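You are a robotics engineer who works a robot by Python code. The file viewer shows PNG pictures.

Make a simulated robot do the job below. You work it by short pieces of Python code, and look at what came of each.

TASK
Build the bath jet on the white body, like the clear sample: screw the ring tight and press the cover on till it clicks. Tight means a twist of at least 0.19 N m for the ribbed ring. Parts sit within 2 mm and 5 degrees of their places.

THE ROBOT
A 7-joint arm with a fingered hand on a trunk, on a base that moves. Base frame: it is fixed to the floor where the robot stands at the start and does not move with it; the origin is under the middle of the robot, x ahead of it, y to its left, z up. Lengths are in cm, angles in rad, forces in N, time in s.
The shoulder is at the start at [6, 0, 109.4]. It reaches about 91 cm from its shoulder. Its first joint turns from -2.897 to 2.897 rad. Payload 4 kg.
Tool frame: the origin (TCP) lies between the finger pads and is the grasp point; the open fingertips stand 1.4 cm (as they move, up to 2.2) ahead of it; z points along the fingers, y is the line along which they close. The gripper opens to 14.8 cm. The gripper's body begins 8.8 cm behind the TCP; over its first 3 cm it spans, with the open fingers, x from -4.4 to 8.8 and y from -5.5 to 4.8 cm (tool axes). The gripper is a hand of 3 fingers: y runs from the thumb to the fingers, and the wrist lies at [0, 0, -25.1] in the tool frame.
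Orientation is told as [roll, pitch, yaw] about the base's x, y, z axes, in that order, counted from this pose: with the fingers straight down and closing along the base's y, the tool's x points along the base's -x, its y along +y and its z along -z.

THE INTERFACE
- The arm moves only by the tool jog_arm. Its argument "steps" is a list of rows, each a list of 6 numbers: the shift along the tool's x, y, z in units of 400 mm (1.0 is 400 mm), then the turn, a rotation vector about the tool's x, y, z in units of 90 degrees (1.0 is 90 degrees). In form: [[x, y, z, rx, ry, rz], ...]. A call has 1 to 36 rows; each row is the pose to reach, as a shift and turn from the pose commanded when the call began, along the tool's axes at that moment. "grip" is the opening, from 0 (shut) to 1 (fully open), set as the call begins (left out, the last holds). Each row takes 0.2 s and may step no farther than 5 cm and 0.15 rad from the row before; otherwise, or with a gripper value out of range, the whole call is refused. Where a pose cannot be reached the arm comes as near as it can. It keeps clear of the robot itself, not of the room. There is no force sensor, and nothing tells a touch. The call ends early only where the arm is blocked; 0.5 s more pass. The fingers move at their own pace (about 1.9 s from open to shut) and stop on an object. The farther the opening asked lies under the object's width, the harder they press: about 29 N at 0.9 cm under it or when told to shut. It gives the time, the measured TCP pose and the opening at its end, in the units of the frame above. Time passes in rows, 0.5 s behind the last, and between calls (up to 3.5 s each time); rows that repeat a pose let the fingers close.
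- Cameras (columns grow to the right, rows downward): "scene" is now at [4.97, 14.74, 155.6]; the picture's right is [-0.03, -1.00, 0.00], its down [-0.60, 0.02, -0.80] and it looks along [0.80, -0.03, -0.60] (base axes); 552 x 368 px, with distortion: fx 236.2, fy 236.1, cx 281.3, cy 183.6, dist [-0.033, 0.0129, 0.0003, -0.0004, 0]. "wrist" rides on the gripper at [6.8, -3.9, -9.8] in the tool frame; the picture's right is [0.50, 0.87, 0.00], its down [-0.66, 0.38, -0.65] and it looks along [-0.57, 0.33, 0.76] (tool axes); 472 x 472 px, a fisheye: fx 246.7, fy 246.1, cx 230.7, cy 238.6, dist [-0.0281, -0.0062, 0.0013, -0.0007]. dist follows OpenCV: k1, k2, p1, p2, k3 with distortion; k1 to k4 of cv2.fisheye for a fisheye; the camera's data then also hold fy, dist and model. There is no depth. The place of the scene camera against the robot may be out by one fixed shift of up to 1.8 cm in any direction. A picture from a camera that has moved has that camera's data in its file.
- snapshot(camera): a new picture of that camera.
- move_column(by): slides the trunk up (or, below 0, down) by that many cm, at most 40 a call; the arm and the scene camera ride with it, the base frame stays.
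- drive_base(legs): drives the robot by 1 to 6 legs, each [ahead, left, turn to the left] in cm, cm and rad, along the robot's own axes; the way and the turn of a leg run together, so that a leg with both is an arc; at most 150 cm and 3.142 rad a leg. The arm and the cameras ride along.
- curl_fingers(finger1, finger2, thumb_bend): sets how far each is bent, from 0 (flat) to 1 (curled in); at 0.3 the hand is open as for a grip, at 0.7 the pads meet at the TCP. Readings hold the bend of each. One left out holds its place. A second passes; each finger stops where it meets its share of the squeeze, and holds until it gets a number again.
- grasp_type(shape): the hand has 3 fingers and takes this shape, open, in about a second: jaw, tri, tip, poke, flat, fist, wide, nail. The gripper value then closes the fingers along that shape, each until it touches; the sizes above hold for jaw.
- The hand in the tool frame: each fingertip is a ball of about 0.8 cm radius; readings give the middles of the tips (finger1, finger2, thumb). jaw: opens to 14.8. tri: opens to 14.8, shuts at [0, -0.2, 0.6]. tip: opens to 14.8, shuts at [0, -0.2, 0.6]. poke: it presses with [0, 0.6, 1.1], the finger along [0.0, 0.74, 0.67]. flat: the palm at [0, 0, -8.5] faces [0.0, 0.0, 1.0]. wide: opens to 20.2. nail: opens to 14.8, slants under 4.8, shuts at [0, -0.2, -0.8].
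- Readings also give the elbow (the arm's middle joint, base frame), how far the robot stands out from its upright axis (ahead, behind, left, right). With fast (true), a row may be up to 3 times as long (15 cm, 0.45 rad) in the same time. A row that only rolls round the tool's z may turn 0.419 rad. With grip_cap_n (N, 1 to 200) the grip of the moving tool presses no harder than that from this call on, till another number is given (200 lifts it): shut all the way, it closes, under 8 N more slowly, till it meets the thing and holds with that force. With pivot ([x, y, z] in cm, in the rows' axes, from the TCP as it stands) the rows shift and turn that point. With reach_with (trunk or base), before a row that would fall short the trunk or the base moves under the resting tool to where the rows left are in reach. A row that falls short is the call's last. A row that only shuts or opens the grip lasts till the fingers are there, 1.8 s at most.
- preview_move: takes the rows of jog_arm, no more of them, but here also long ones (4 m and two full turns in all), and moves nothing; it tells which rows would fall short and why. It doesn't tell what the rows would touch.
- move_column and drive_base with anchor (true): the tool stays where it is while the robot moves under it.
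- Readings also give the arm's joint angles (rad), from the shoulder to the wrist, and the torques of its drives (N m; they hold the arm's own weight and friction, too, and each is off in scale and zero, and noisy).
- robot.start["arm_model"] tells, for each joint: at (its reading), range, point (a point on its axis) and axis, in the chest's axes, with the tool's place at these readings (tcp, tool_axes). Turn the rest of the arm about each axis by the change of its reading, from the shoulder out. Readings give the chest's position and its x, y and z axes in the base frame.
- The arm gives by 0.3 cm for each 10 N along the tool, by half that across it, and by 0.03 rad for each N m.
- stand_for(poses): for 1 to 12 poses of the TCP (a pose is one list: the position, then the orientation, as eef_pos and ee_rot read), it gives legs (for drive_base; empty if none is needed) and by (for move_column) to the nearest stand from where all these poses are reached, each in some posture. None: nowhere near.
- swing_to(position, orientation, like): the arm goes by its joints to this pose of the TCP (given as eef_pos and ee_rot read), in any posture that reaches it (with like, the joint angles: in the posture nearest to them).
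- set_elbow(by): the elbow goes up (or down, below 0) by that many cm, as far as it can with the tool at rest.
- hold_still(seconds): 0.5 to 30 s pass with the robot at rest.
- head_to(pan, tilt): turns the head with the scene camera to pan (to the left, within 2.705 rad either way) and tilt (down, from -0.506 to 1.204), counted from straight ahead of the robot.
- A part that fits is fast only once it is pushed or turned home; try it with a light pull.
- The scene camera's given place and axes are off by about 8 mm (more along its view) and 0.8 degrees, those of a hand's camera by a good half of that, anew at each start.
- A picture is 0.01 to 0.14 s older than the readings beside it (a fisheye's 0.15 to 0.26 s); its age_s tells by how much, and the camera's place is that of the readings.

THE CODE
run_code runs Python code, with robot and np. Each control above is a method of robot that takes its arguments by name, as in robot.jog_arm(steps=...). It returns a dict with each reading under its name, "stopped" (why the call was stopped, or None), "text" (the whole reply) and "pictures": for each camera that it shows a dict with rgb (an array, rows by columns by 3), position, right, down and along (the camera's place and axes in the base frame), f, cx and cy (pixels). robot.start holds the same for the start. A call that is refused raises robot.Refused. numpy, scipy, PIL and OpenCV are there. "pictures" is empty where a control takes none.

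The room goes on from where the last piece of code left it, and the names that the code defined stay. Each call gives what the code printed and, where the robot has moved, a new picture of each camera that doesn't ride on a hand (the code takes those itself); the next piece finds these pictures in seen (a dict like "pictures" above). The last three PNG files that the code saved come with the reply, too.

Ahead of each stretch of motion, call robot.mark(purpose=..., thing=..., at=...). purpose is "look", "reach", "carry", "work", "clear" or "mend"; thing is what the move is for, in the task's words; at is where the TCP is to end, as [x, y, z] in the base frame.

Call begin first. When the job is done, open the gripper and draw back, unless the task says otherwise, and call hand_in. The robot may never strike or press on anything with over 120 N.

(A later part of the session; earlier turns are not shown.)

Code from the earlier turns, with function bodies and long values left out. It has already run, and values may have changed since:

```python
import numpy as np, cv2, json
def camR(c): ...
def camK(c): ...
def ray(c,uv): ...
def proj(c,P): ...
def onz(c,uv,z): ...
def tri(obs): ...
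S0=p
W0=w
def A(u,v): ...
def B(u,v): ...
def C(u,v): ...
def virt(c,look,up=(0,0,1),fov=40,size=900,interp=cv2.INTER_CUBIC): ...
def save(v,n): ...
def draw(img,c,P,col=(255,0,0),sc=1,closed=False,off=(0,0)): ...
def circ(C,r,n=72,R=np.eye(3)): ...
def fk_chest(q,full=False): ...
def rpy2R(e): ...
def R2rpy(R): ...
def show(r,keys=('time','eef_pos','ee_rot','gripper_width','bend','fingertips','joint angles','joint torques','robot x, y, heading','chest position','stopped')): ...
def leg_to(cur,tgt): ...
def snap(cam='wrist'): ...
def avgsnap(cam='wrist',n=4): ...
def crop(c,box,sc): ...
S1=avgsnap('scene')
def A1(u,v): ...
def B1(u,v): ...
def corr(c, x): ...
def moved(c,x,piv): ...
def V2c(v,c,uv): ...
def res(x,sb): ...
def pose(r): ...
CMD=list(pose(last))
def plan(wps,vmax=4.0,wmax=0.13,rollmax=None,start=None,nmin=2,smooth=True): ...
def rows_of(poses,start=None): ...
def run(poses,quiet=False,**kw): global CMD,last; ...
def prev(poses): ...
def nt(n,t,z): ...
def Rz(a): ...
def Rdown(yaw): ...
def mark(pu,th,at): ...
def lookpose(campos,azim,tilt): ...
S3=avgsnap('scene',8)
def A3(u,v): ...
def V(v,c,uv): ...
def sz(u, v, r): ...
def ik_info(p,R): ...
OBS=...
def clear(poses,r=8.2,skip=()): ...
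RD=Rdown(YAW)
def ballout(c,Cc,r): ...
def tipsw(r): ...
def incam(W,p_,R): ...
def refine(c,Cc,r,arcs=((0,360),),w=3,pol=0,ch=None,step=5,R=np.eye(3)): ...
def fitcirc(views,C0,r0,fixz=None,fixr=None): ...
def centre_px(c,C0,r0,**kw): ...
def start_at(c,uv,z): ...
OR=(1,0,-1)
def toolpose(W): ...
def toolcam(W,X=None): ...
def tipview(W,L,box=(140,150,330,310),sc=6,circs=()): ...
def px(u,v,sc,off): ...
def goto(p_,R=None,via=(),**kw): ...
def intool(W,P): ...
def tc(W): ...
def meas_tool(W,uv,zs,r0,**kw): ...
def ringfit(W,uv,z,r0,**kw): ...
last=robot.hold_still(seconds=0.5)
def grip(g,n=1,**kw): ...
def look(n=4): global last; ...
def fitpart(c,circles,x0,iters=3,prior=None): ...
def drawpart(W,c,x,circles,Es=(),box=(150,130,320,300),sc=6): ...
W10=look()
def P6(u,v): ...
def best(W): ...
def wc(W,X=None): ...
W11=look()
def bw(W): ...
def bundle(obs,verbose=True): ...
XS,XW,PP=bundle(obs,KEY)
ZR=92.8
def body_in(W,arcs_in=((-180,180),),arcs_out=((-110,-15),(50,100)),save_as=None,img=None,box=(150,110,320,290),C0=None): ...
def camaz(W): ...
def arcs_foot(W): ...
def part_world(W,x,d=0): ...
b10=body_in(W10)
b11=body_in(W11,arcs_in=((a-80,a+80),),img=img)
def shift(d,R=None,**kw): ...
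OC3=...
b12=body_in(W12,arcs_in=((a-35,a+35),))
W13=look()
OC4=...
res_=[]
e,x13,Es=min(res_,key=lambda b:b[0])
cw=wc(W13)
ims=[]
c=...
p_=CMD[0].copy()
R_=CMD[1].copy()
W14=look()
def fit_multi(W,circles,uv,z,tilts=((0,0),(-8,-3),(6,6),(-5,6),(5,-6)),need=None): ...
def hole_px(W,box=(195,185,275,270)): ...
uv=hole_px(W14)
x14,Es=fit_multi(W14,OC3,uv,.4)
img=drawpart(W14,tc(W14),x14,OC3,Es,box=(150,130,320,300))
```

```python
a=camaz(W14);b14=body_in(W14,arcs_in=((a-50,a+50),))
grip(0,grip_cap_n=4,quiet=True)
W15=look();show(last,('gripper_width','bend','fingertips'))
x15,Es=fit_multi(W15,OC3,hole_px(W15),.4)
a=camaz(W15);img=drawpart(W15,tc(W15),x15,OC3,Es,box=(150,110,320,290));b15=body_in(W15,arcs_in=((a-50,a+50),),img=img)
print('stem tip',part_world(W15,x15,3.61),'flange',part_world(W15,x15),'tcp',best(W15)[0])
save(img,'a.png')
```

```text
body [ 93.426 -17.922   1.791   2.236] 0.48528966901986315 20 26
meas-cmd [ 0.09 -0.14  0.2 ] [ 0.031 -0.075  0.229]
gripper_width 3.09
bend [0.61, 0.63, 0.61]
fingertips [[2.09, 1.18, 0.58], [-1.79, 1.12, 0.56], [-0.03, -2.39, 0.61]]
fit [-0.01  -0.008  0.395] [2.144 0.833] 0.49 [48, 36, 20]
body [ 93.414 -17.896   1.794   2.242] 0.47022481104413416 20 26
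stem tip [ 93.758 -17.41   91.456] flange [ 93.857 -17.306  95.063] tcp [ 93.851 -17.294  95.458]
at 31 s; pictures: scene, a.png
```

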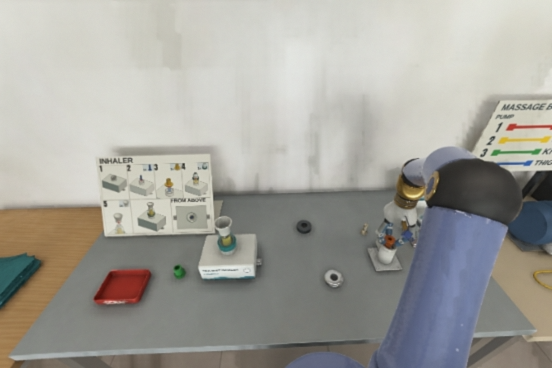

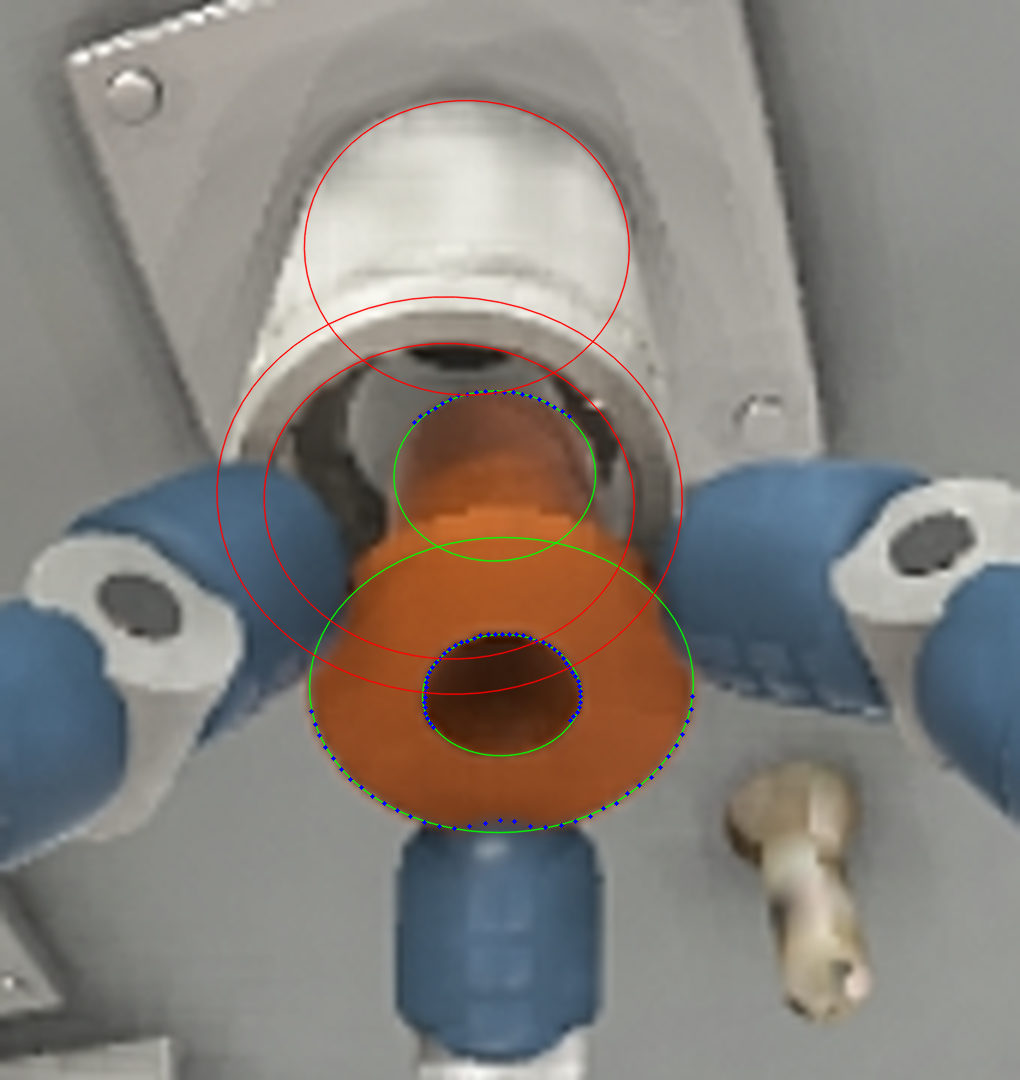

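```python
mark('mend','orange insert',[93.45,-17.85,95.6])
p_=CMD[0].copy()
run([(p_+np.array(d),R_) for d in ([-.05,-.07,.2],[-.22,-.31,.25],[-.34,-.49,.25])],quiet=True)
def check_orange(z=.4,arc=50):
    W=look();show(last,('gripper_width','fingertips'))
    x,Es=fit_multi(W,OC3,hole_px(W),z)
    a=camaz(W);img=drawpart(W,tc(W),x,OC3,Es,box=(150,110,320,290));b=body_in(W,arcs_in=((a-arc,a+arc),),img=img)
    print('stem tip-body',part_world(W,x,3.61)-b,'flange-body',part_world(W,x)-b,'tcp-body',best(W)[0]-b)
    save(img,'a.png');return W,x,b
W16,x16,b16=check_orange()
```

```text
meas-cmd [ 0.04 -0.05  0.07] [ 0.031 -0.075  0.229]
gripper_width 3.1
fingertips [[2.09, 1.18, 0.58], [-1.88, 1.17, 0.53], [-0.03, -2.39, 0.61]]
fit [-0.03  -0.025  0.391] [0.665 0.121] 0.45 [48, 36, 20]
body [ 93.392 -17.89    1.811   2.243] 0.46189631705227935 20 26
stem tip-body [ 0.072  0.09  -1.172] flange-body [0.091 0.123 2.438] tcp-body [0.072 0.157 2.829]
at 32 s; pictures: scene, a.png
```

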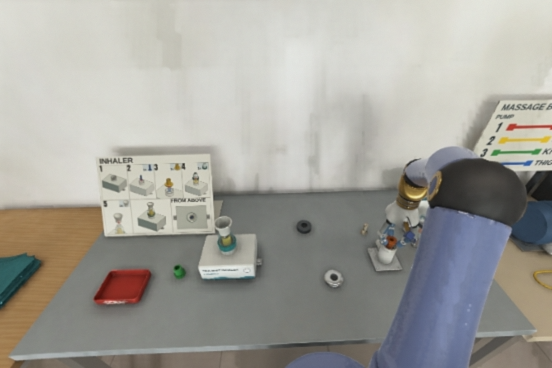

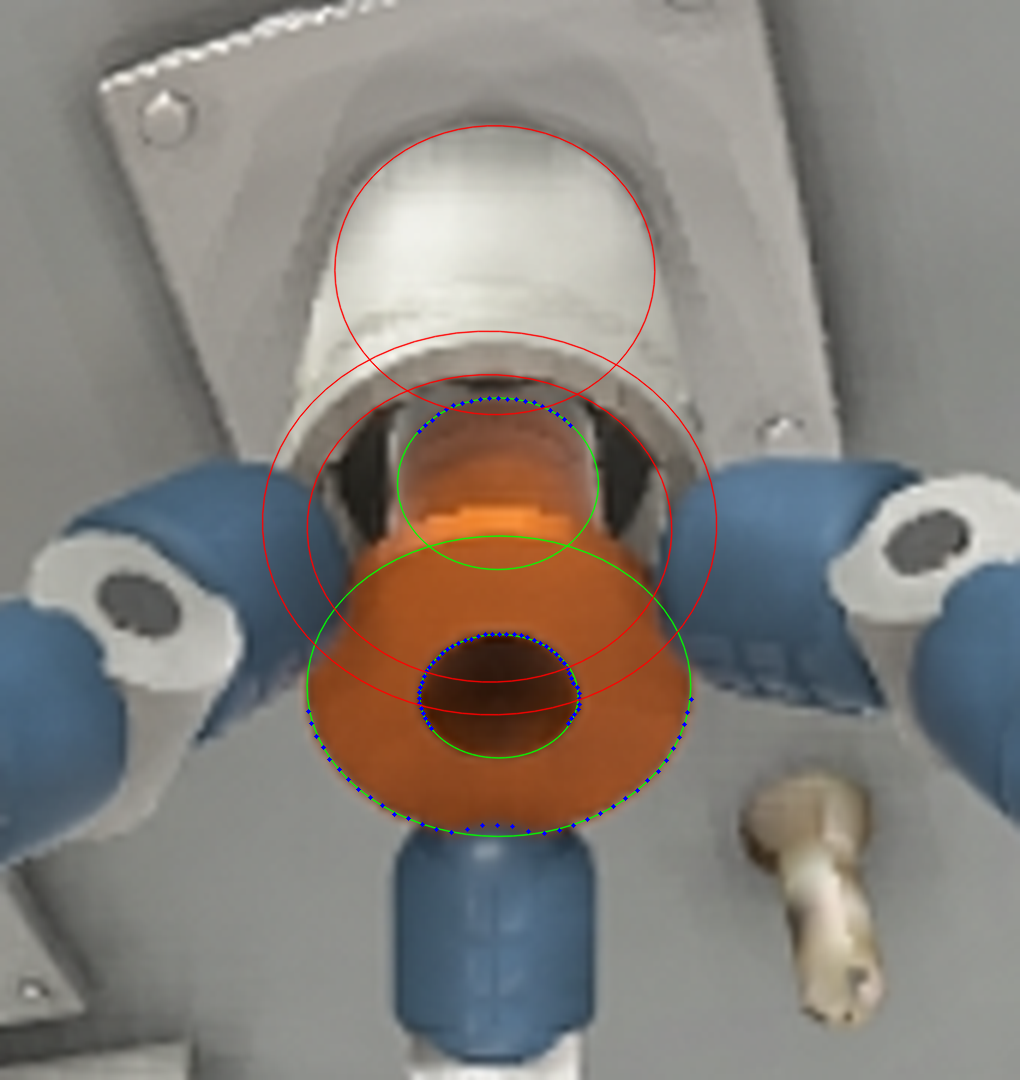

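```python
mark('mend','orange insert',[93.4,-17.9,94.35])
p_=CMD[0].copy()
run([(p_+np.array([-.04,-.05,-d]),R_) for d in (.15,.35,.55,.8,1.05,1.28)],quiet=True)
W17,x17,b17=check_orange(arc=35)
```

```text
meas-cmd [ 0.01 -0.1  -0.01] [0.022 0.053 0.229]
gripper_width 3.1
fingertips [[2.09, 1.18, 0.58], [-1.91, 1.11, 0.66], [-0.03, -2.39, 0.61]]
fit [-0.019 -0.03   0.373] [0.947 0.246] 1.49 [48, 36, 0]
body [ 93.489 -17.904   1.807   2.249] 0.4085297004430089 12 26
stem tip-body [-0.122  0.    -2.486] flange-body [-0.092  0.048  1.123] tcp-body [-0.099  0.083  1.497]
at 34 s; pictures: scene, a.png
```

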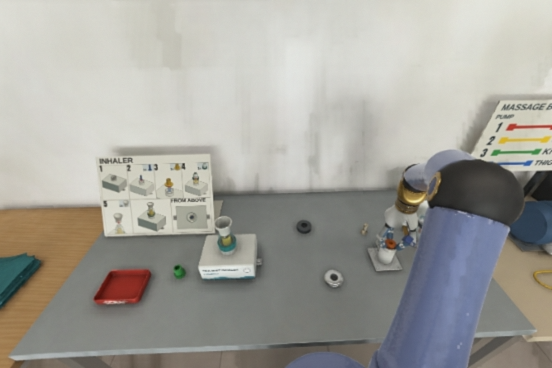

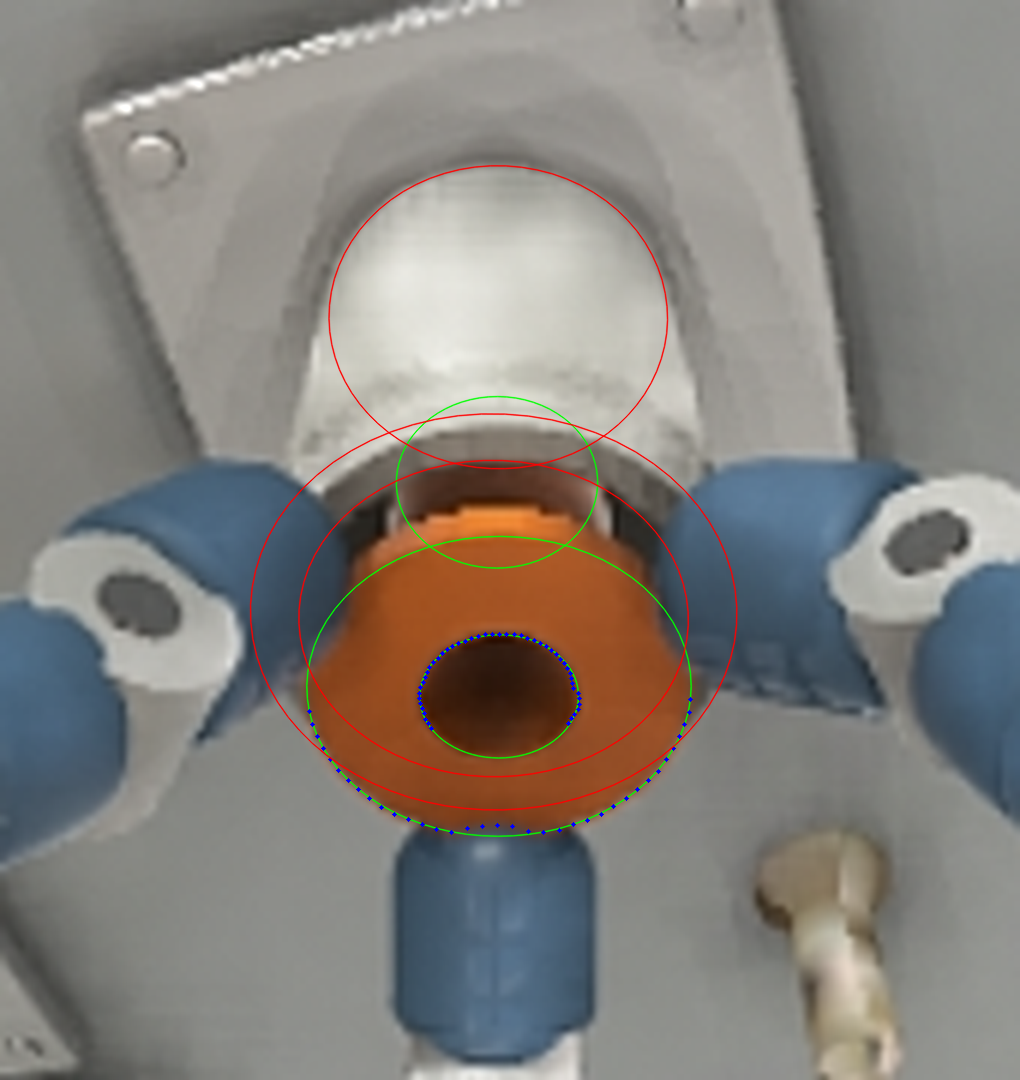

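```python
mark('clear','orange insert',[93.4,-17.9,94.35])
grip(5.2/14.8,quiet=True)
W18=look();show(last,('gripper_width','fingertips'))
save(crop(W18,(150,110,320,290),6),'a.png')
```

```text
meas-cmd [ 0.01 -0.1   0.01] [ 0.031 -0.075  0.229]
gripper_width 5.13
fingertips [[2.82, 1.67, 0.63], [-2.94, 1.65, 0.56], [0.0, -3.39, 0.58]]
at 36 s; pictures: scene, a.png
```

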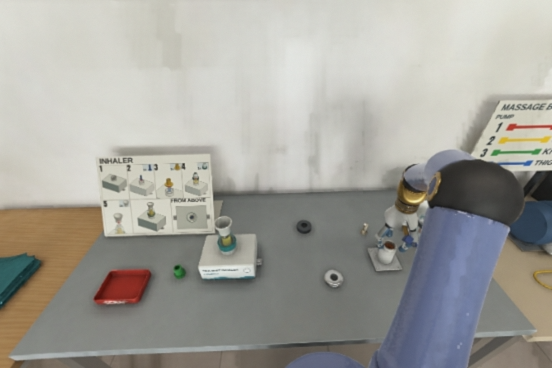

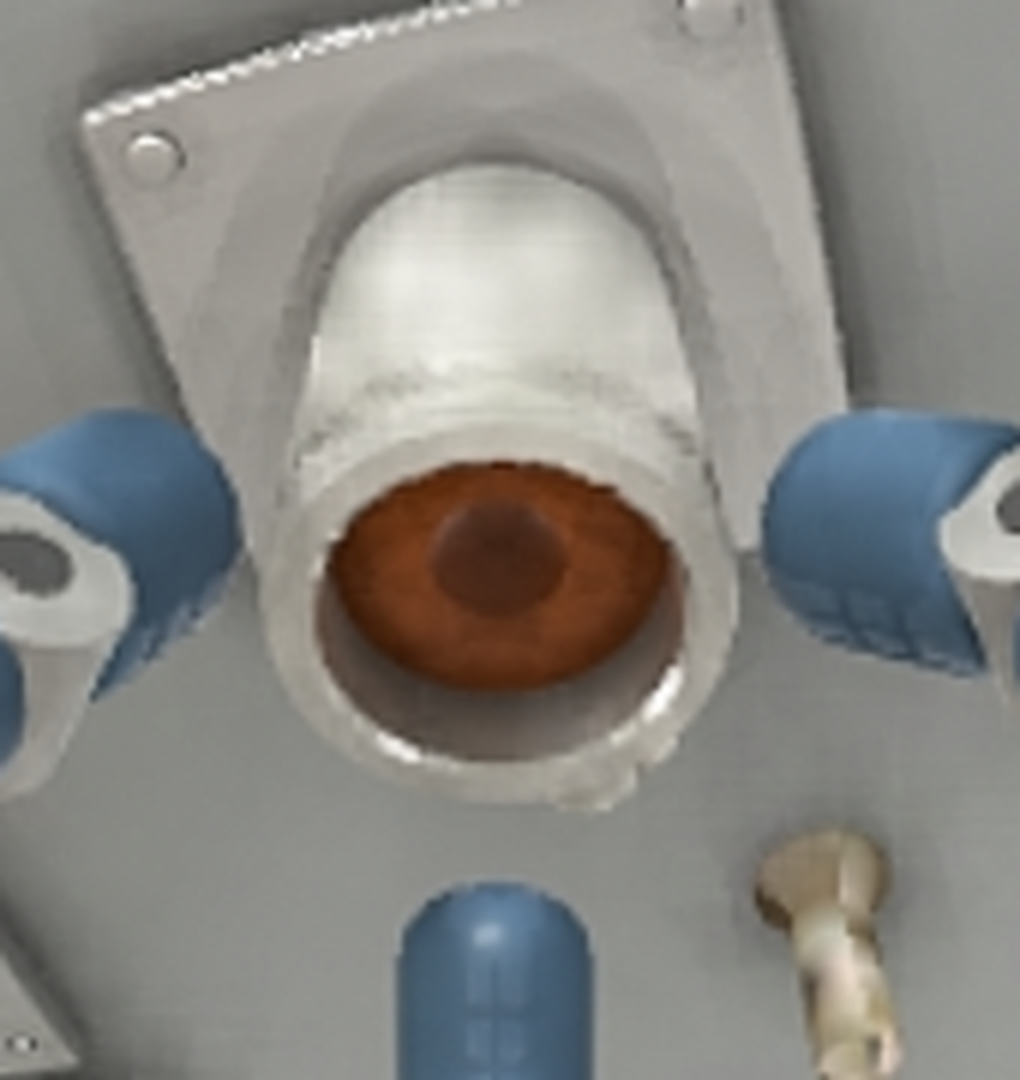

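```python
c=wc(W18);a=camaz(W18)
Ei=refine(c,np.r_[93.45,-17.9,ZR],1.75,pol=1,w=3);xi,e=fitcirc([(c,Ei)],[93.45,-17.9,ZR],1.75,fixz=ZR);print('bore',xi,e)
for z in (91.5,91.7,91.9):
    E=refine(c,np.r_[xi[:2],z],1.66,arcs=((a+100,a+260),),pol=-1,ch=OR,w=3);print(z,*fitcirc([(c,E)],np.r_[xi[:2],z],1.66,fixz=z))
S0c,S1c,S3c=corr(S0,XS),corr(S1,XS),corr(S3,XS)
save(crop(S3,(160,205,280,290),9),'a.png')
print('inh',tri([(S0c,B(992,348)),(corr(W0,XW),C(597,752)),(S1c,(199.5,232.5)),(S3c,(223,222))]))
print('box FL top',tri([(S0c,B(918,592)),(S1c,B1(720,228))]));print('box FR top',tri([(S0c,B(1172,512)),(S1c,B1(1064,218))]));print('box BL top',tri([(S0c,B(878,485)),(S1c,B1(786,28))]))
```

```text
bore [ 93.389 -17.857  92.8     1.718] 0.3740217525924282
91.5 [ 93.559 -17.865  91.5     1.661] 0.1856302647337286
91.7 [ 93.429 -17.879  91.7     1.638] 0.15082199307209154
91.9 [ 93.308 -17.895  91.9     1.606] 0.16877685584999413
inh (array([ 75.701,  31.335, 103.017]), [array([-0.1,  0.8]), array([-0.7,  0.8]), array([ 0.1, -0.3]), array([-0.4,  0.4])])
box FL top (array([66.154, 35.984, 91.87 ]), [array([0.1, 0.1]), array([-0.1, -0.1])])
box FR top (array([72.269, 20.576, 92.298]), [array([0.3, 0.2]), array([-0.2, -0.4])])
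box BL top (array([77.589, 41.129, 91.017]), [array([-0.3, -0.3]), array([0.2, 0.4])])
at 36 s; pictures: a.png
```

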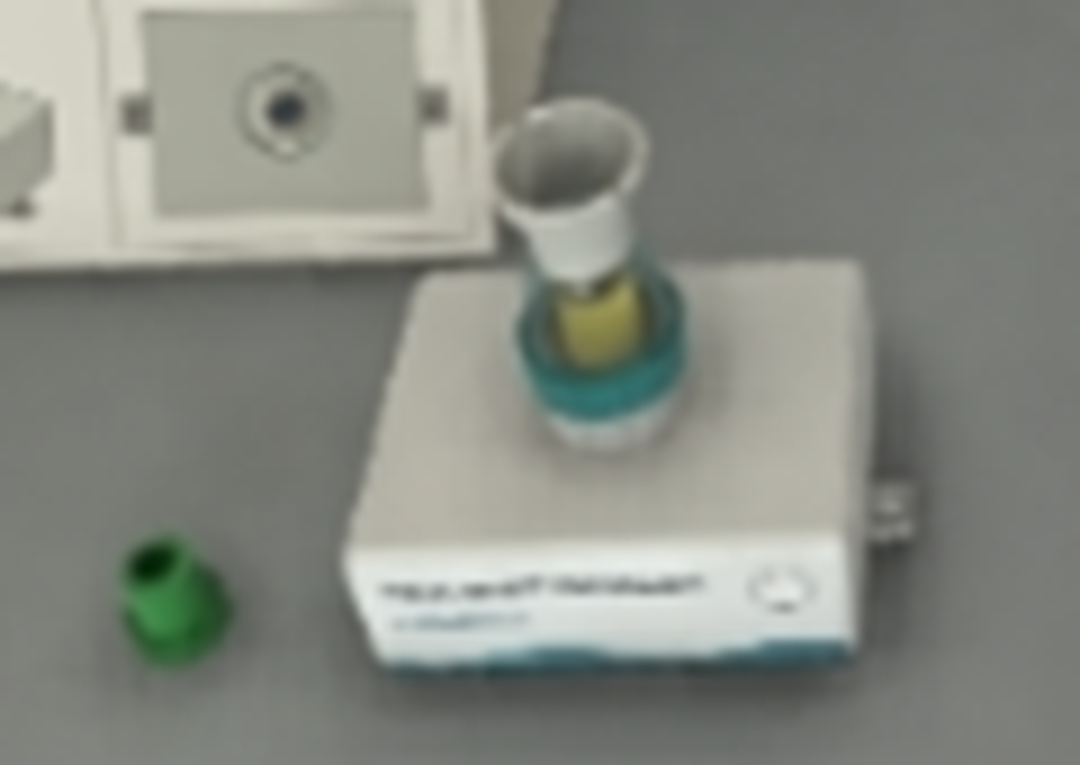

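```python
G=(onz(S3c,px(152,562,9,(160,205)),89.1)+onz(S1c,B1(595,232),89.1))/2;print(G)
OBS['inhaler']=(np.array([75.7,31.3]),3.2,103.5)
for i,c_ in enumerate([(69,34.5),(72.5,36),(76,37.5),(71,29),(73,24),(79,27)]): OBS['box%d'%i]=(np.array(c_),3.2,92.2)
OFF=np.array([0,-.2,.1])
pl=plan([(CMD[0]+[-.5,.5,4.5],RD),(np.array([78,1,102.]),RD),(np.array([62,24,102.]),RD),(np.array([63,40,98.5]),RD),(np.r_[G[:2],94.5]-OFF,RD)],vmax=4.0)
print(len(pl));clear(pl,r=7);prev(pl)
mark('reach','green nozzle',[G[0],G[1],88.9])
run(pl,grip=6/14.8)
W19=look();save(crop(W19,(0,0,472,472),2),'a.png')
v=virt(wc(W19),G-[0,0,2],fov=30);save(v,'b.png')
```

```text
[64.809 43.733 89.1  ]
22
{'sample': np.float64(11.7), 'body': np.float64(3.7), 'brass': np.float64(7.0), 'inhaler': np.float64(2.4), 'box0': np.float64(3.5), 'box1': np.float64(4.4), 'box2': np.float64(4.4), 'box3': np.float64(6.9), 'box4': np.float64(7.8), 'box5': np.float64(10.1), 'table': np.float64(7.3)}
every row is in reach
fingertips at the last pose, as now bent (base frame): [[62.7, 46.5, 93.9], [68.0, 44.3, 93.9], [63.4, 40.7, 93.9]]
time 40.8
eef_pos [64.64, 43.56, 94.7]
ee_rot [-0.003, -0.001, -0.397]
gripper_width 5.94
bend [0.54, 0.54, 0.54]
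fingertips [[3.28, 1.89, 0.58], [-3.34, 1.82, 0.54], [0.01, -3.77, 0.67]]
joint angles [-0.616, 0.956, 0.431, 0.984, -0.367, 1.269, 0.211]
joint torques [0.8, -23.02, 1.87, -4.14, -0.06, -0.01, 0.09]
chest position [37.64, -15.56, 109.47]
meas-cmd [-0.169 -0.373  0.3  ] [-0.181  0.014  0.172]
at 41 s; pictures: scene, a.png, b.png
```

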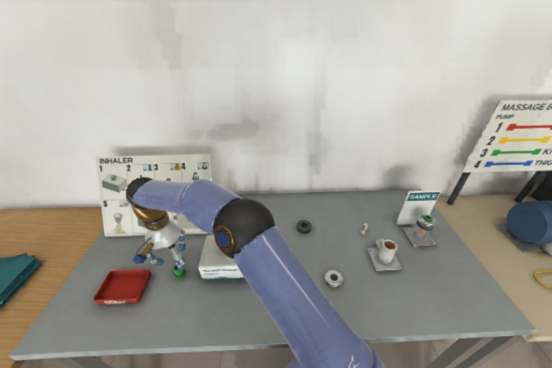

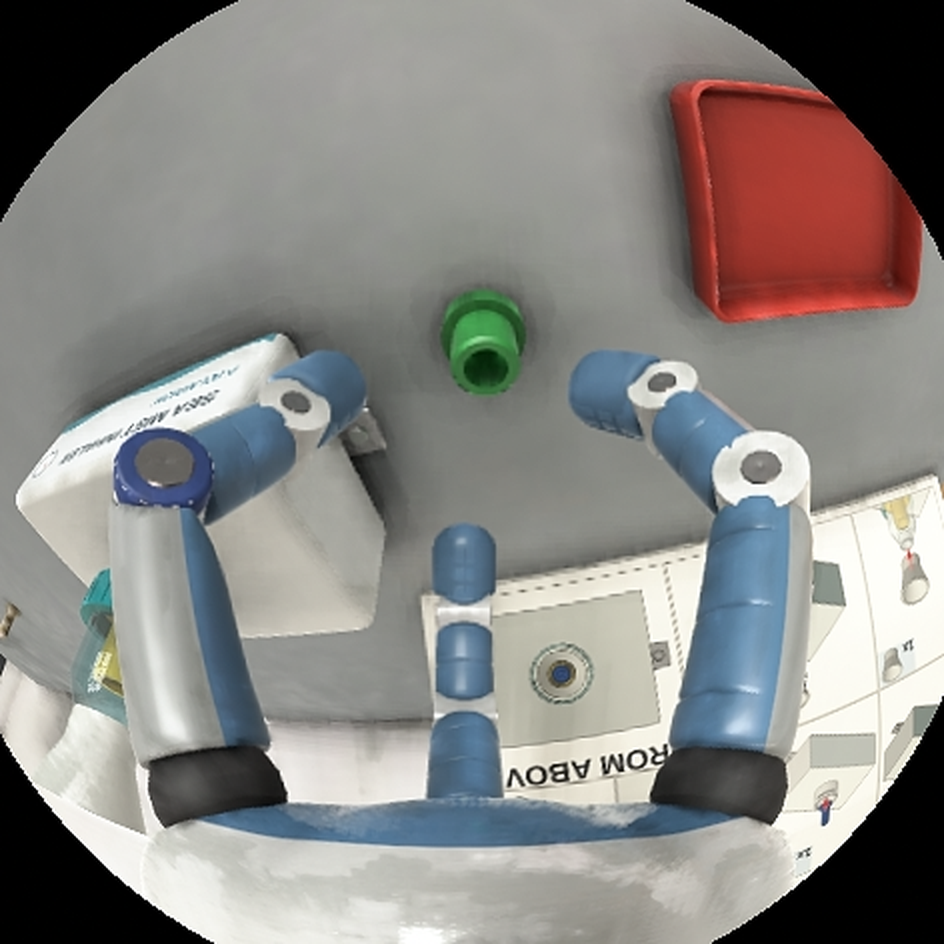

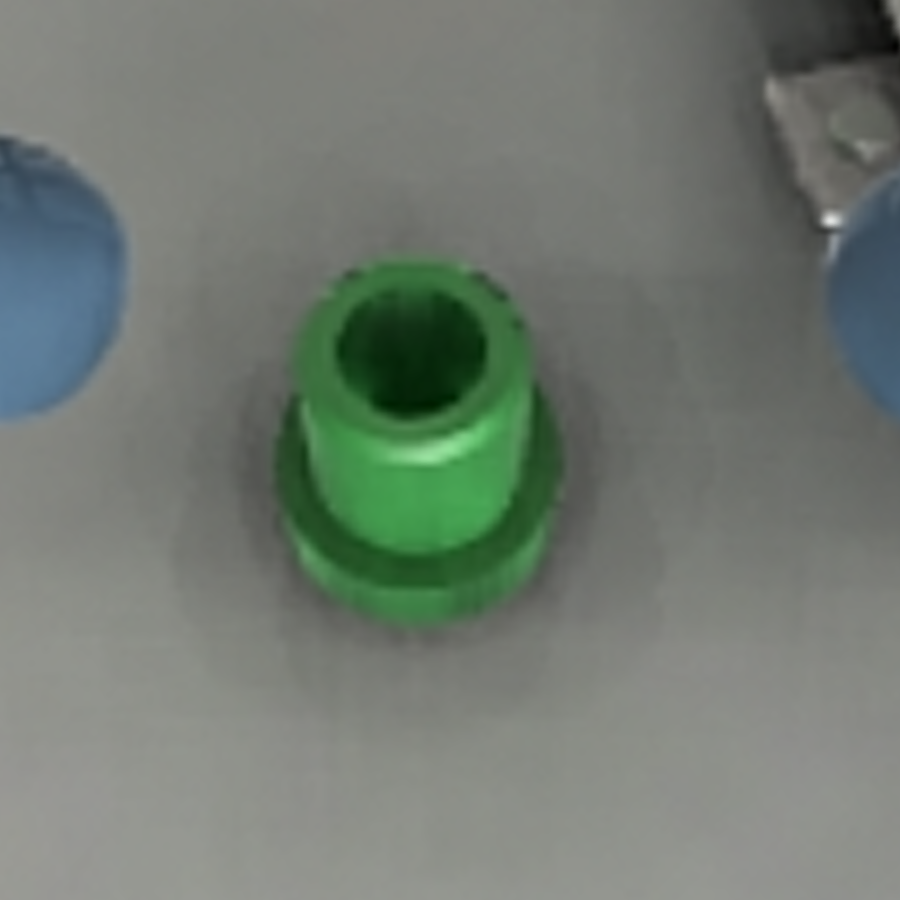

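```python
ZT=85.15
GR=(-.5,1,-.5)
c=wc(W19)
def azto(c,P): d=c['position']-np.array(P)[:3];return np.degrees(np.arctan2(d[1],d[0]))
g0=onz(c,C(487,367),89.15);a=azto(c,g0)
for z in (88.9,89.15,89.4):
    u,xh,e,E=centre_px(c,onz(c,C(487,367),z),.8,pol=1,ch=(0,1,0));print('hole',xh,e)
    u,xn,e,E=centre_px(c,xh[:3],1.2,pol=-1,ch=GR,arcs=((a+95,a+265),));print('  neck',xn,e)
u,xf,e,E=centre_px(c,np.r_[g0[:2],ZT],1.62,pol=-1,ch=GR,arcs=((a-60,a+60),));print('foot bottom',xf,e)
for z in (86.0,86.25,86.5):
    u,xt,e,E=centre_px(c,np.r_[g0[:2],z],1.66,pol=-1,ch=GR,arcs=((a-115,a-75),(a+75,a+115)));print('foot top (sides)',xt,e)
v=virt(c,g0-[0,0,2],fov=20);img=v['rgb'].copy()
for z,r_ in ((89.15,.8),(89.15,1.22),(86.25,1.66),(86.25,1.22),(ZT,1.66)): draw(img,v,circ(np.r_[g0[:2],z],r_),(255,0,0))
save(img,'a.png');print(g0,best(W19)[0],best(W19)[0]-CMD[0])
```

```text
hole [65.038 44.172 88.9    0.775] 0.2859890411311094
  neck [64.94  44.136 88.9    1.221] 0.1972096845141874
hole [64.905 44.144 89.15   0.762] 0.2897201914548549
  neck [64.809 44.108 89.15   1.201] 0.19927642332579099
hole [64.772 44.117 89.4    0.75 ] 0.2872377160377909
  neck [64.675 44.082 89.4    1.183] 0.19395317977261867
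foot bottom [65.079 44.15  85.15   1.711] 0.11198688008155411
foot top (sides) [65.163 44.17  86.     1.712] 0.1102095935942015
foot top (sides) [65.048 44.148 86.25   1.688] 0.09520156723351295
foot top (sides) [64.945 44.125 86.5    1.662] 0.0996769425518704
[64.84  44.187 89.15 ] [64.687 43.497 94.632] [-0.123 -0.435  0.232]
at 41 s; pictures: a.png
```

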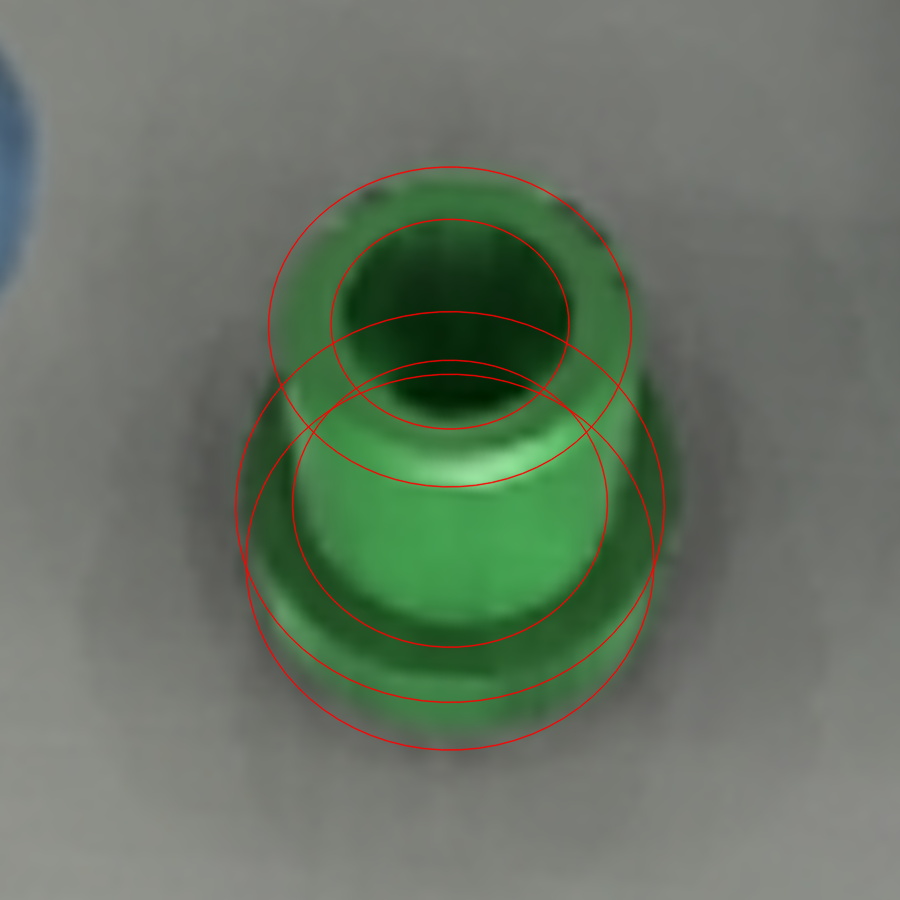

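```python
OFF=best(W19)[0]-CMD[0]+[0,.05,-.08]
goto([64.95,44.14,88.45],via=[([64.93,44.1,91.5],None)],vmax=1.8,grip=4.6/14.8,quiet=True)
W20=look();show(last,('gripper_width','fingertips'));print(best(W20)[0])
GC=[(0,.765,dict(pol=1,ch=(0,1,0))),(0.12,1.22,dict(pol=-1,ch=GR,arcs=((70,230),))),(3.75,1.66,dict(pol=-1,ch=GR,arcs=((-85,25),),w=4))]
c=tc(W20)
x20,e,Es=fitpart(c,GC,np.r_[intool(W20,[64.95,44.14,89.05]),0,0],iters=5);print(x20[:3],np.degrees(x20[3:]),e,[len(E) for E in Es])
print(part_world(W20,x20))
img=drawpart(W20,c,x20,GC,Es,box=(150,130,320,300))
for t_ in np.array(last['fingertips']): draw(img,c,ballout(c,t_,.8),sc=6,off=(150,130))
save(img,'a.png')
```

```text
meas-cmd [-0.003 -0.095  0.122] [-0.075 -0.031  0.172]
gripper_width 4.76
fingertips [[2.69, 1.62, 0.49], [-2.72, 1.63, 0.61], [-0.01, -3.17, 0.58]]
[65.02  44.414 88.342]
[-0.068 -0.118 -0.575] [ 0.757 -0.172] 0.41796329464213766 [66, 32, 22]
[65.036 44.279 88.917]
at 43 s; pictures: scene, a.png
```

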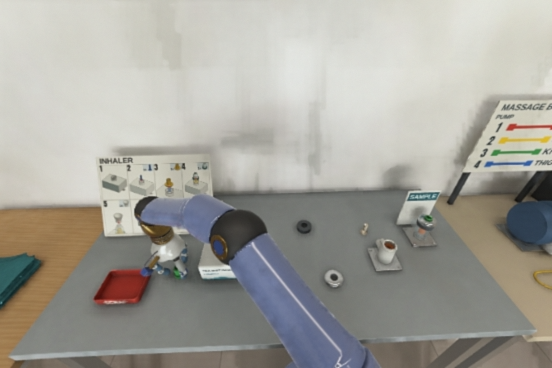

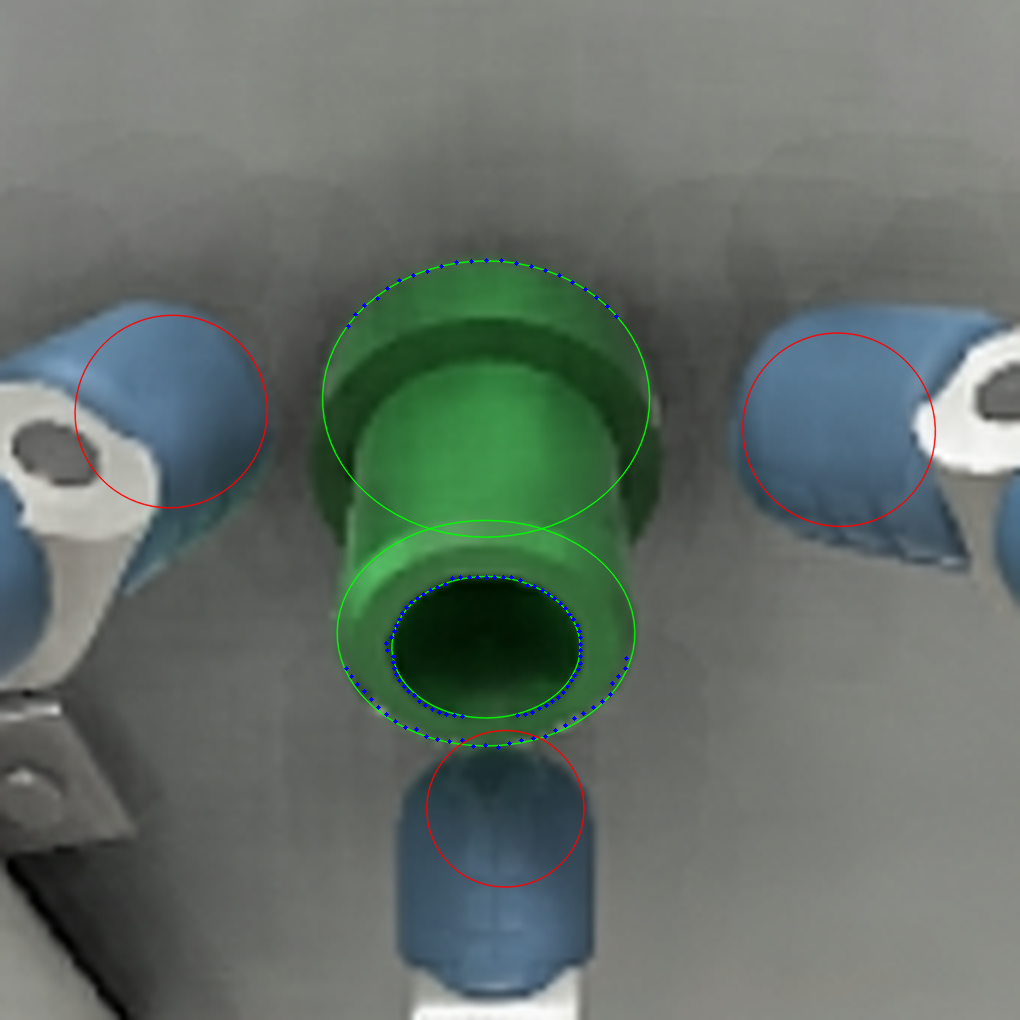

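```python
grip(0,grip_cap_n=5,quiet=True)
W21=look();show(last,('gripper_width','fingertips'))
c=tc(W21)
GC=[(0,.765,dict(pol=1,ch=(0,1,0))),(0.15,1.22,dict(pol=-1,ch=GR,arcs=((70,230),))),(3.75,1.66,dict(pol=-1,ch=GR,arcs=((-65,5),),w=4))]
x21,e,Es=fitpart(c,GC,[0,0,-.6,0,0],iters=5);print(x21[:3],np.degrees(x21[3:]),e,[len(E) for E in Es])
save(drawpart(W21,c,x21,GC,Es,box=(150,130,320,300)),'a.png')
```

```text
meas-cmd [-0.023 -0.085  0.082] [-0.075 -0.031  0.172]
gripper_width 2.21
fingertips [[1.85, 1.01, 0.46], [-1.63, 0.88, 0.53], [0.09, -1.57, 0.53]]
[ 0.055  0.27  -0.709] [ 0.31  -1.174] 0.2066942652894768 [70, 32, 14]
at 46 s; pictures: scene, a.png
```

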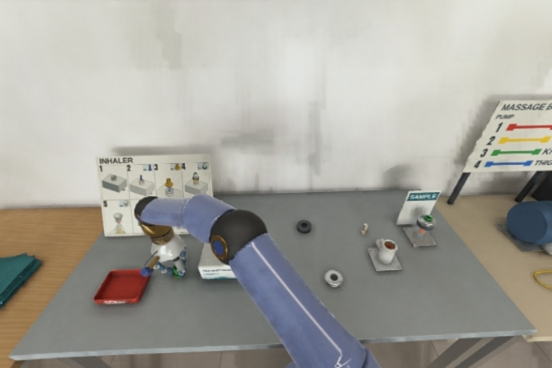

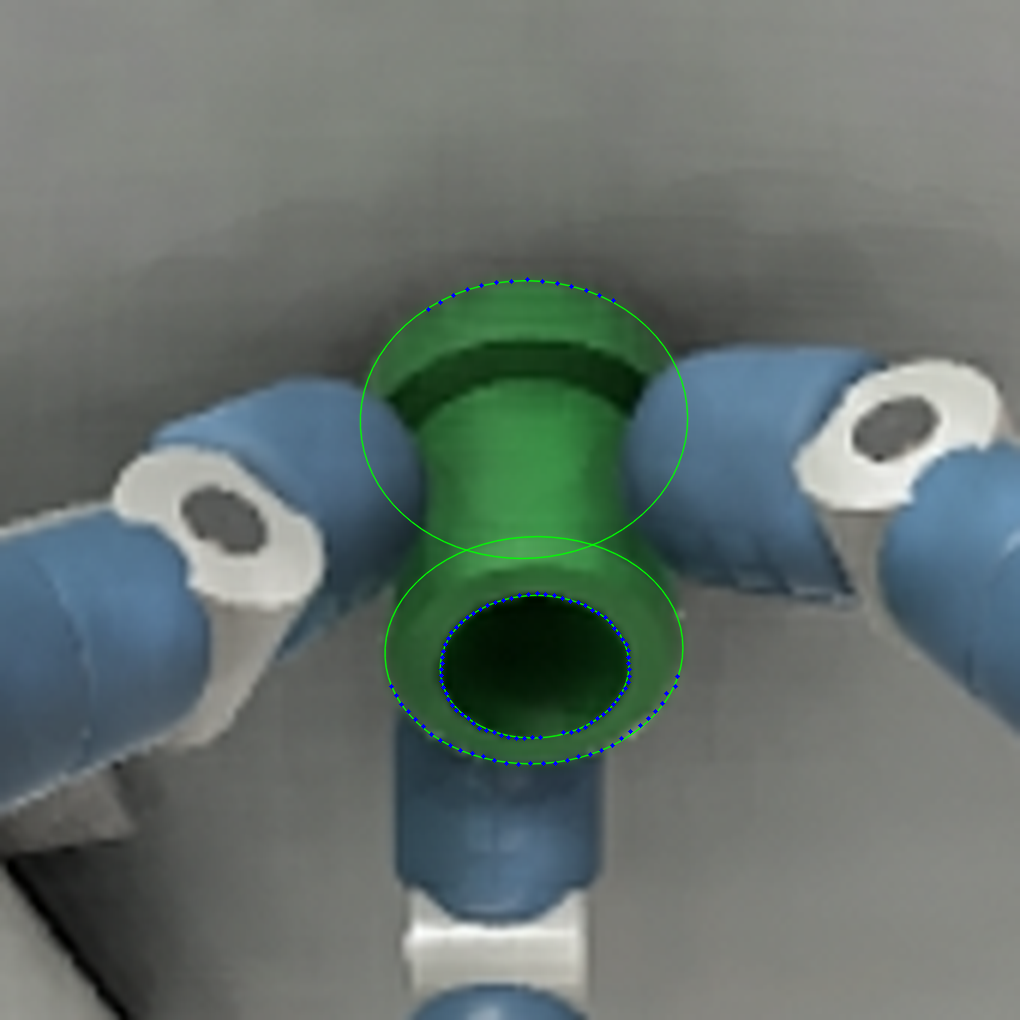

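```python
BODY=np.array([93.41,-17.89,ZR])
OFF=np.array([-.05,-.25,.15])
tg=np.array([93.31,-18.12,97.0])
pl=plan([(CMD[0]+[0,0,3.5],RD),(np.array([62,40,98.]),RD),(np.array([61,24,102.]),RD),(np.array([77,0,102.]),RD),(np.array([91,-15.5,99.5]),RD),(tg-OFF,RD)],vmax=3.8)
print(len(pl));clear(pl,r=6.5)
mark('carry','green nozzle',[93.3,-18.1,95])
run(pl)
def check_green(x0,arc=40,box=(150,110,320,290)):
    W=look();show(last,('gripper_width','fingertips'));c=tc(W)
    x,e,Es=fitpart(c,GC,x0,iters=5);print(x[:3],np.degrees(x[3:]),e,[len(E) for E in Es])
    a=camaz(W);img=drawpart(W,c,x,GC,Es,box=box);b=body_in(W,arcs_in=((a-arc,a+arc),),img=img)
    print('foot-body',part_world(W,x,3.95)-b,'top-body',part_world(W,x)-b,'tcp-body',best(W)[0]-b)
    save(img,'a.png');return W,x,b
W22,x22,b22=check_green(x21)
```

```text
24
{'sample': np.float64(11.6), 'body': np.float64(3.7), 'brass': np.float64(7.9), 'inhaler': np.float64(4.0), 'box0': np.float64(3.4), 'box1': np.float64(4.4), 'box2': np.float64(4.8), 'box3': np.float64(6.9), 'box4': np.float64(8.1), 'box5': np.float64(11.0), 'table': np.float64(2.9)}
time 50.9
eef_pos [93.26, -18.08, 97.24]
ee_rot [0.002, 0.002, -0.398]
gripper_width 2.25
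bend [0.63, 0.65, 0.65]
fingertips [[1.85, 1.01, 0.46], [-1.63, 0.88, 0.53], [0.09, -1.57, 0.53]]
joint angles [0.541, 0.559, 0.07, 1.564, -0.042, 1.023, -1.239]
joint torques [-0.21, -18.68, -0.17, -3.83, -0.1, 0.06, 0.06]
chest position [37.62, -15.51, 109.34]
meas-cmd [-0.1  -0.21  0.39] [0.15  0.061 0.114]
gripper_width 2.25
fingertips [[1.85, 1.01, 0.46], [-1.63, 0.88, 0.53], [0.09, -1.57, 0.53]]
[ 0.025  0.317 -0.728] [ 0.533 -0.518] 0.5657411582146621 [72, 32, 14]
body [ 93.482 -17.923   1.768   2.251] 0.3408618218853334 16 26
foot-body [-0.066  0.1    1.094] top-body [-0.092  0.144  5.043] tcp-body [-0.19  -0.158  4.315]
at 51 s; pictures: scene, a.png
```

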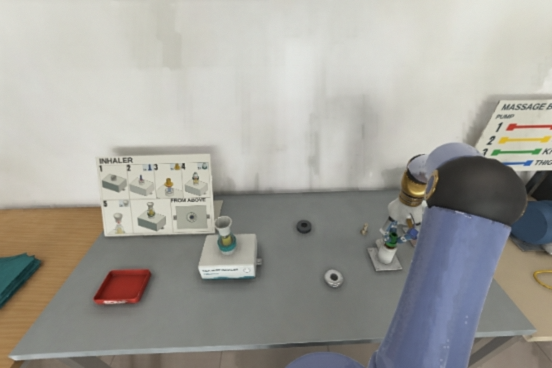

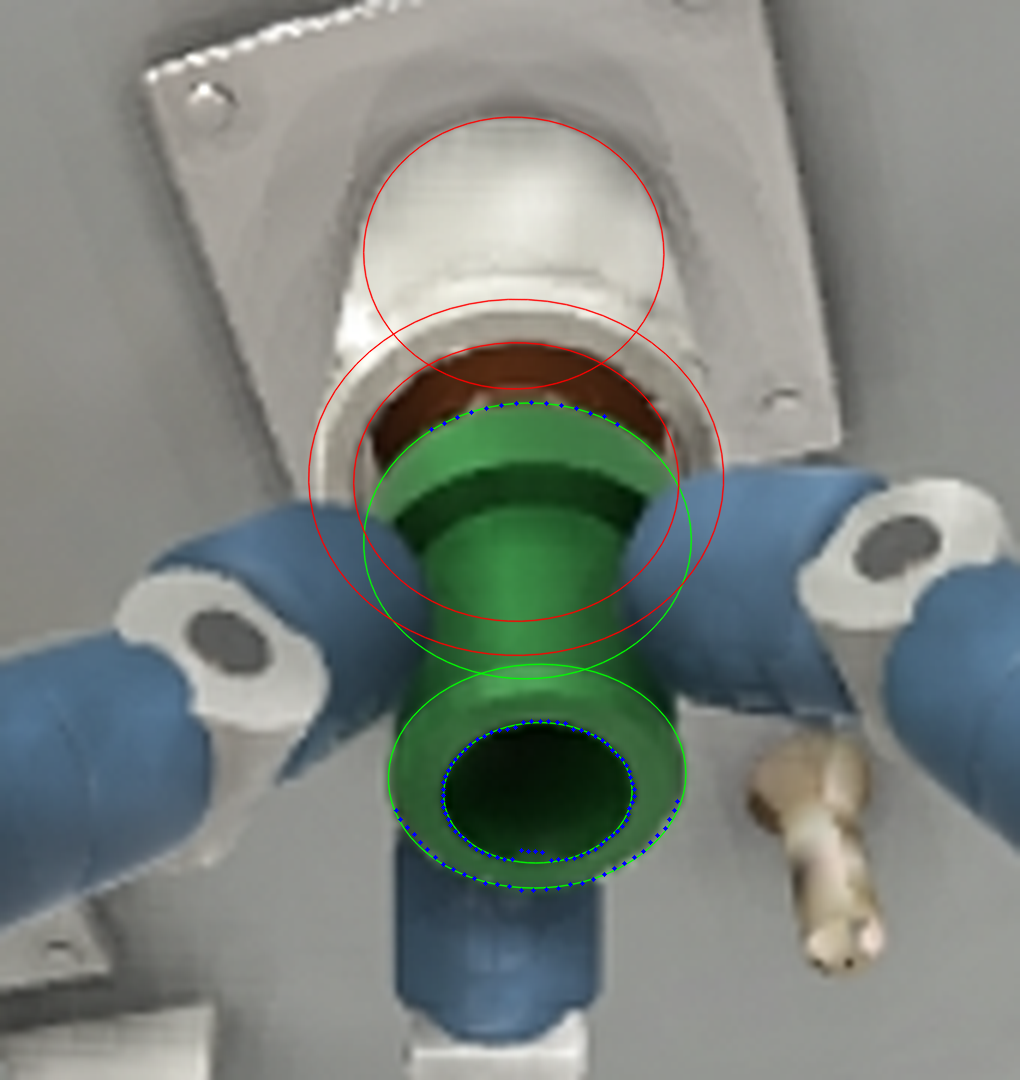

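```python
mark('carry','green nozzle',[93.33,-18.17,95.0])
p_=CMD[0].copy();R_=CMD[1].copy()
run([(p_+np.array(d),R_) for d in ([.03,-.07,-.3],[.04,-.1,-.65],[.04,-.1,-.95],[.04,-.1,-1.2],[.04,-.1,-1.45],[.04,-.1,-1.6])],quiet=True)
W23=look();c=tc(W23)
x23,e,Es=fitpart(c,GC[:2],x22,iters=5,prior=[1,1,1,.05,.05]);print(x23[:3],np.degrees(x23[3:]),e,best(W23)[0])
save(drawpart(W23,c,x22,GC,Es,box=(150,110,320,290)),'a.png')
```

```text
meas-cmd [-0.03 -0.06  0.  ] [ 0.053 -0.022  0.115]
[-0.105  0.451 -0.606] [ 2.666 -0.699] 0.626279393629425 [ 93.309 -18.076  95.287]
at 53 s; pictures: scene, a.png
```

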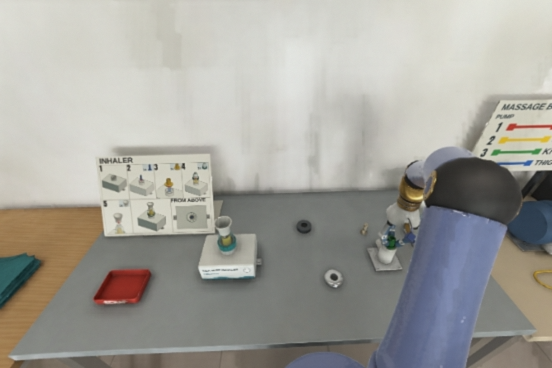

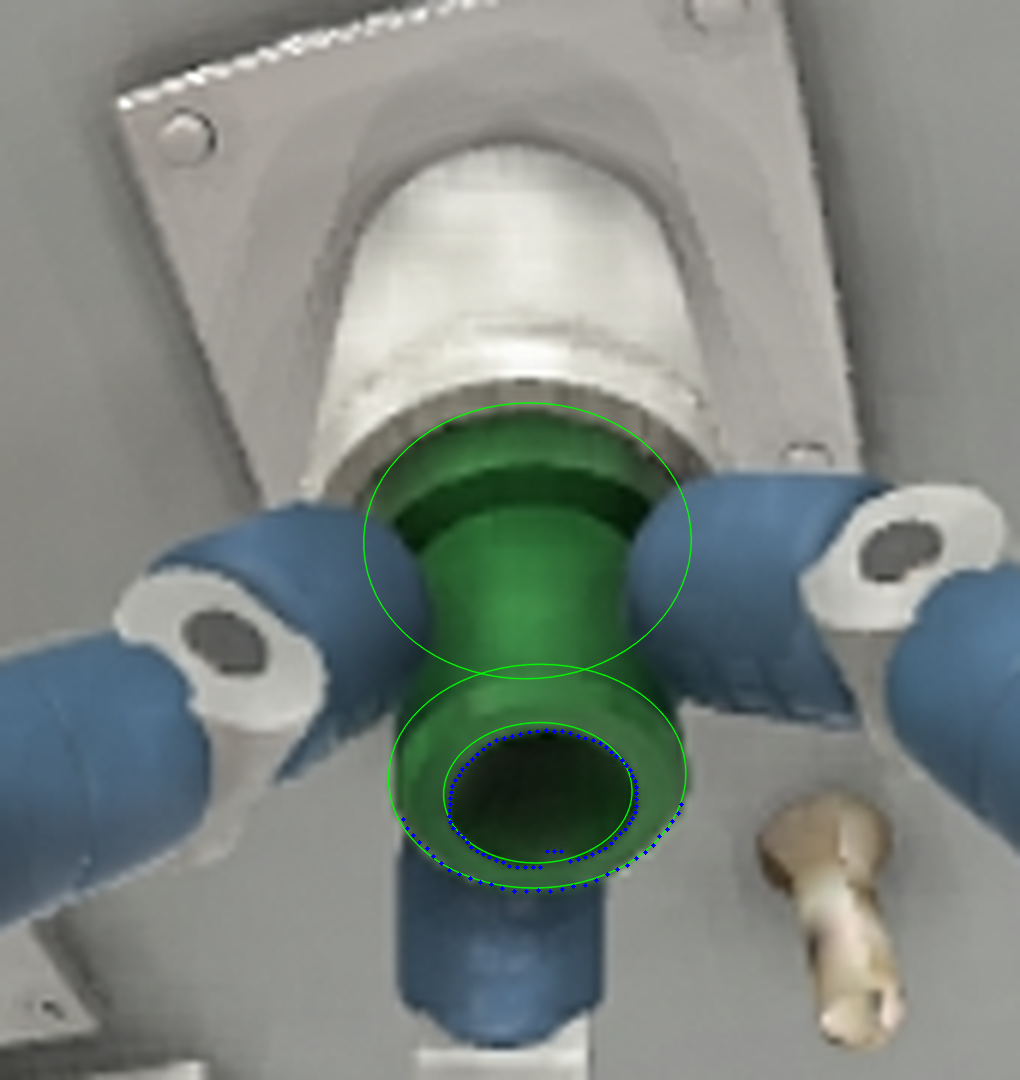

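```python
p_=CMD[0].copy()
run([(p_+np.array(d),R_) for d in ([-.02,-.04,-.2],[-.04,-.08,-.4],[-.04,-.08,-.5])],quiet=True)
mark('clear','green nozzle',last['eef_pos'])
grip(7.5/14.8,quiet=True)
W24=look();c=wc(W24);a=camaz(W24)
b24=body_in(W24,arcs_in=((a-30,a+30),))
GW=[(0,.765,dict(pol=1,ch=(0,1,0))),(-0.15,1.22,dict(pol=-1,ch=GR,arcs=((a+100,a+260),)))]
xg,e,Es=fitpart(c,GW,np.r_[93.42,-17.89,95.7,0,0],iters=5,prior=[1,1,1,.01,.01]);print(xg[:3],np.degrees(xg[3:]),e)
for z in (95.5,95.7,95.9): print(centre_px(c,np.r_[xg[:2],z],.765,pol=1,ch=(0,1,0))[1])
img=drawpart(W24,c,xg,GW,Es,box=(150,120,320,300));draw(img,c,circ(b24,2.26),sc=6,off=(150,120));save(img,'a.png')
```

```text
meas-cmd [-0.1  -0.12  0.16] [ 0.061 -0.15   0.115]
meas-cmd [-0.09 -0.12  0.13] [ 0.061 -0.15   0.115]
body [ 93.464 -17.922   1.81    2.251] 0.3998283023964095 12 26
[ 93.353 -17.846  95.638] [-0.844  0.309] 0.290278829997336
[ 93.487 -17.822  95.5     0.782]
[ 93.307 -17.853  95.7     0.765]
[ 93.295 -17.877  95.9     0.869]
at 56 s; pictures: scene, a.png
```

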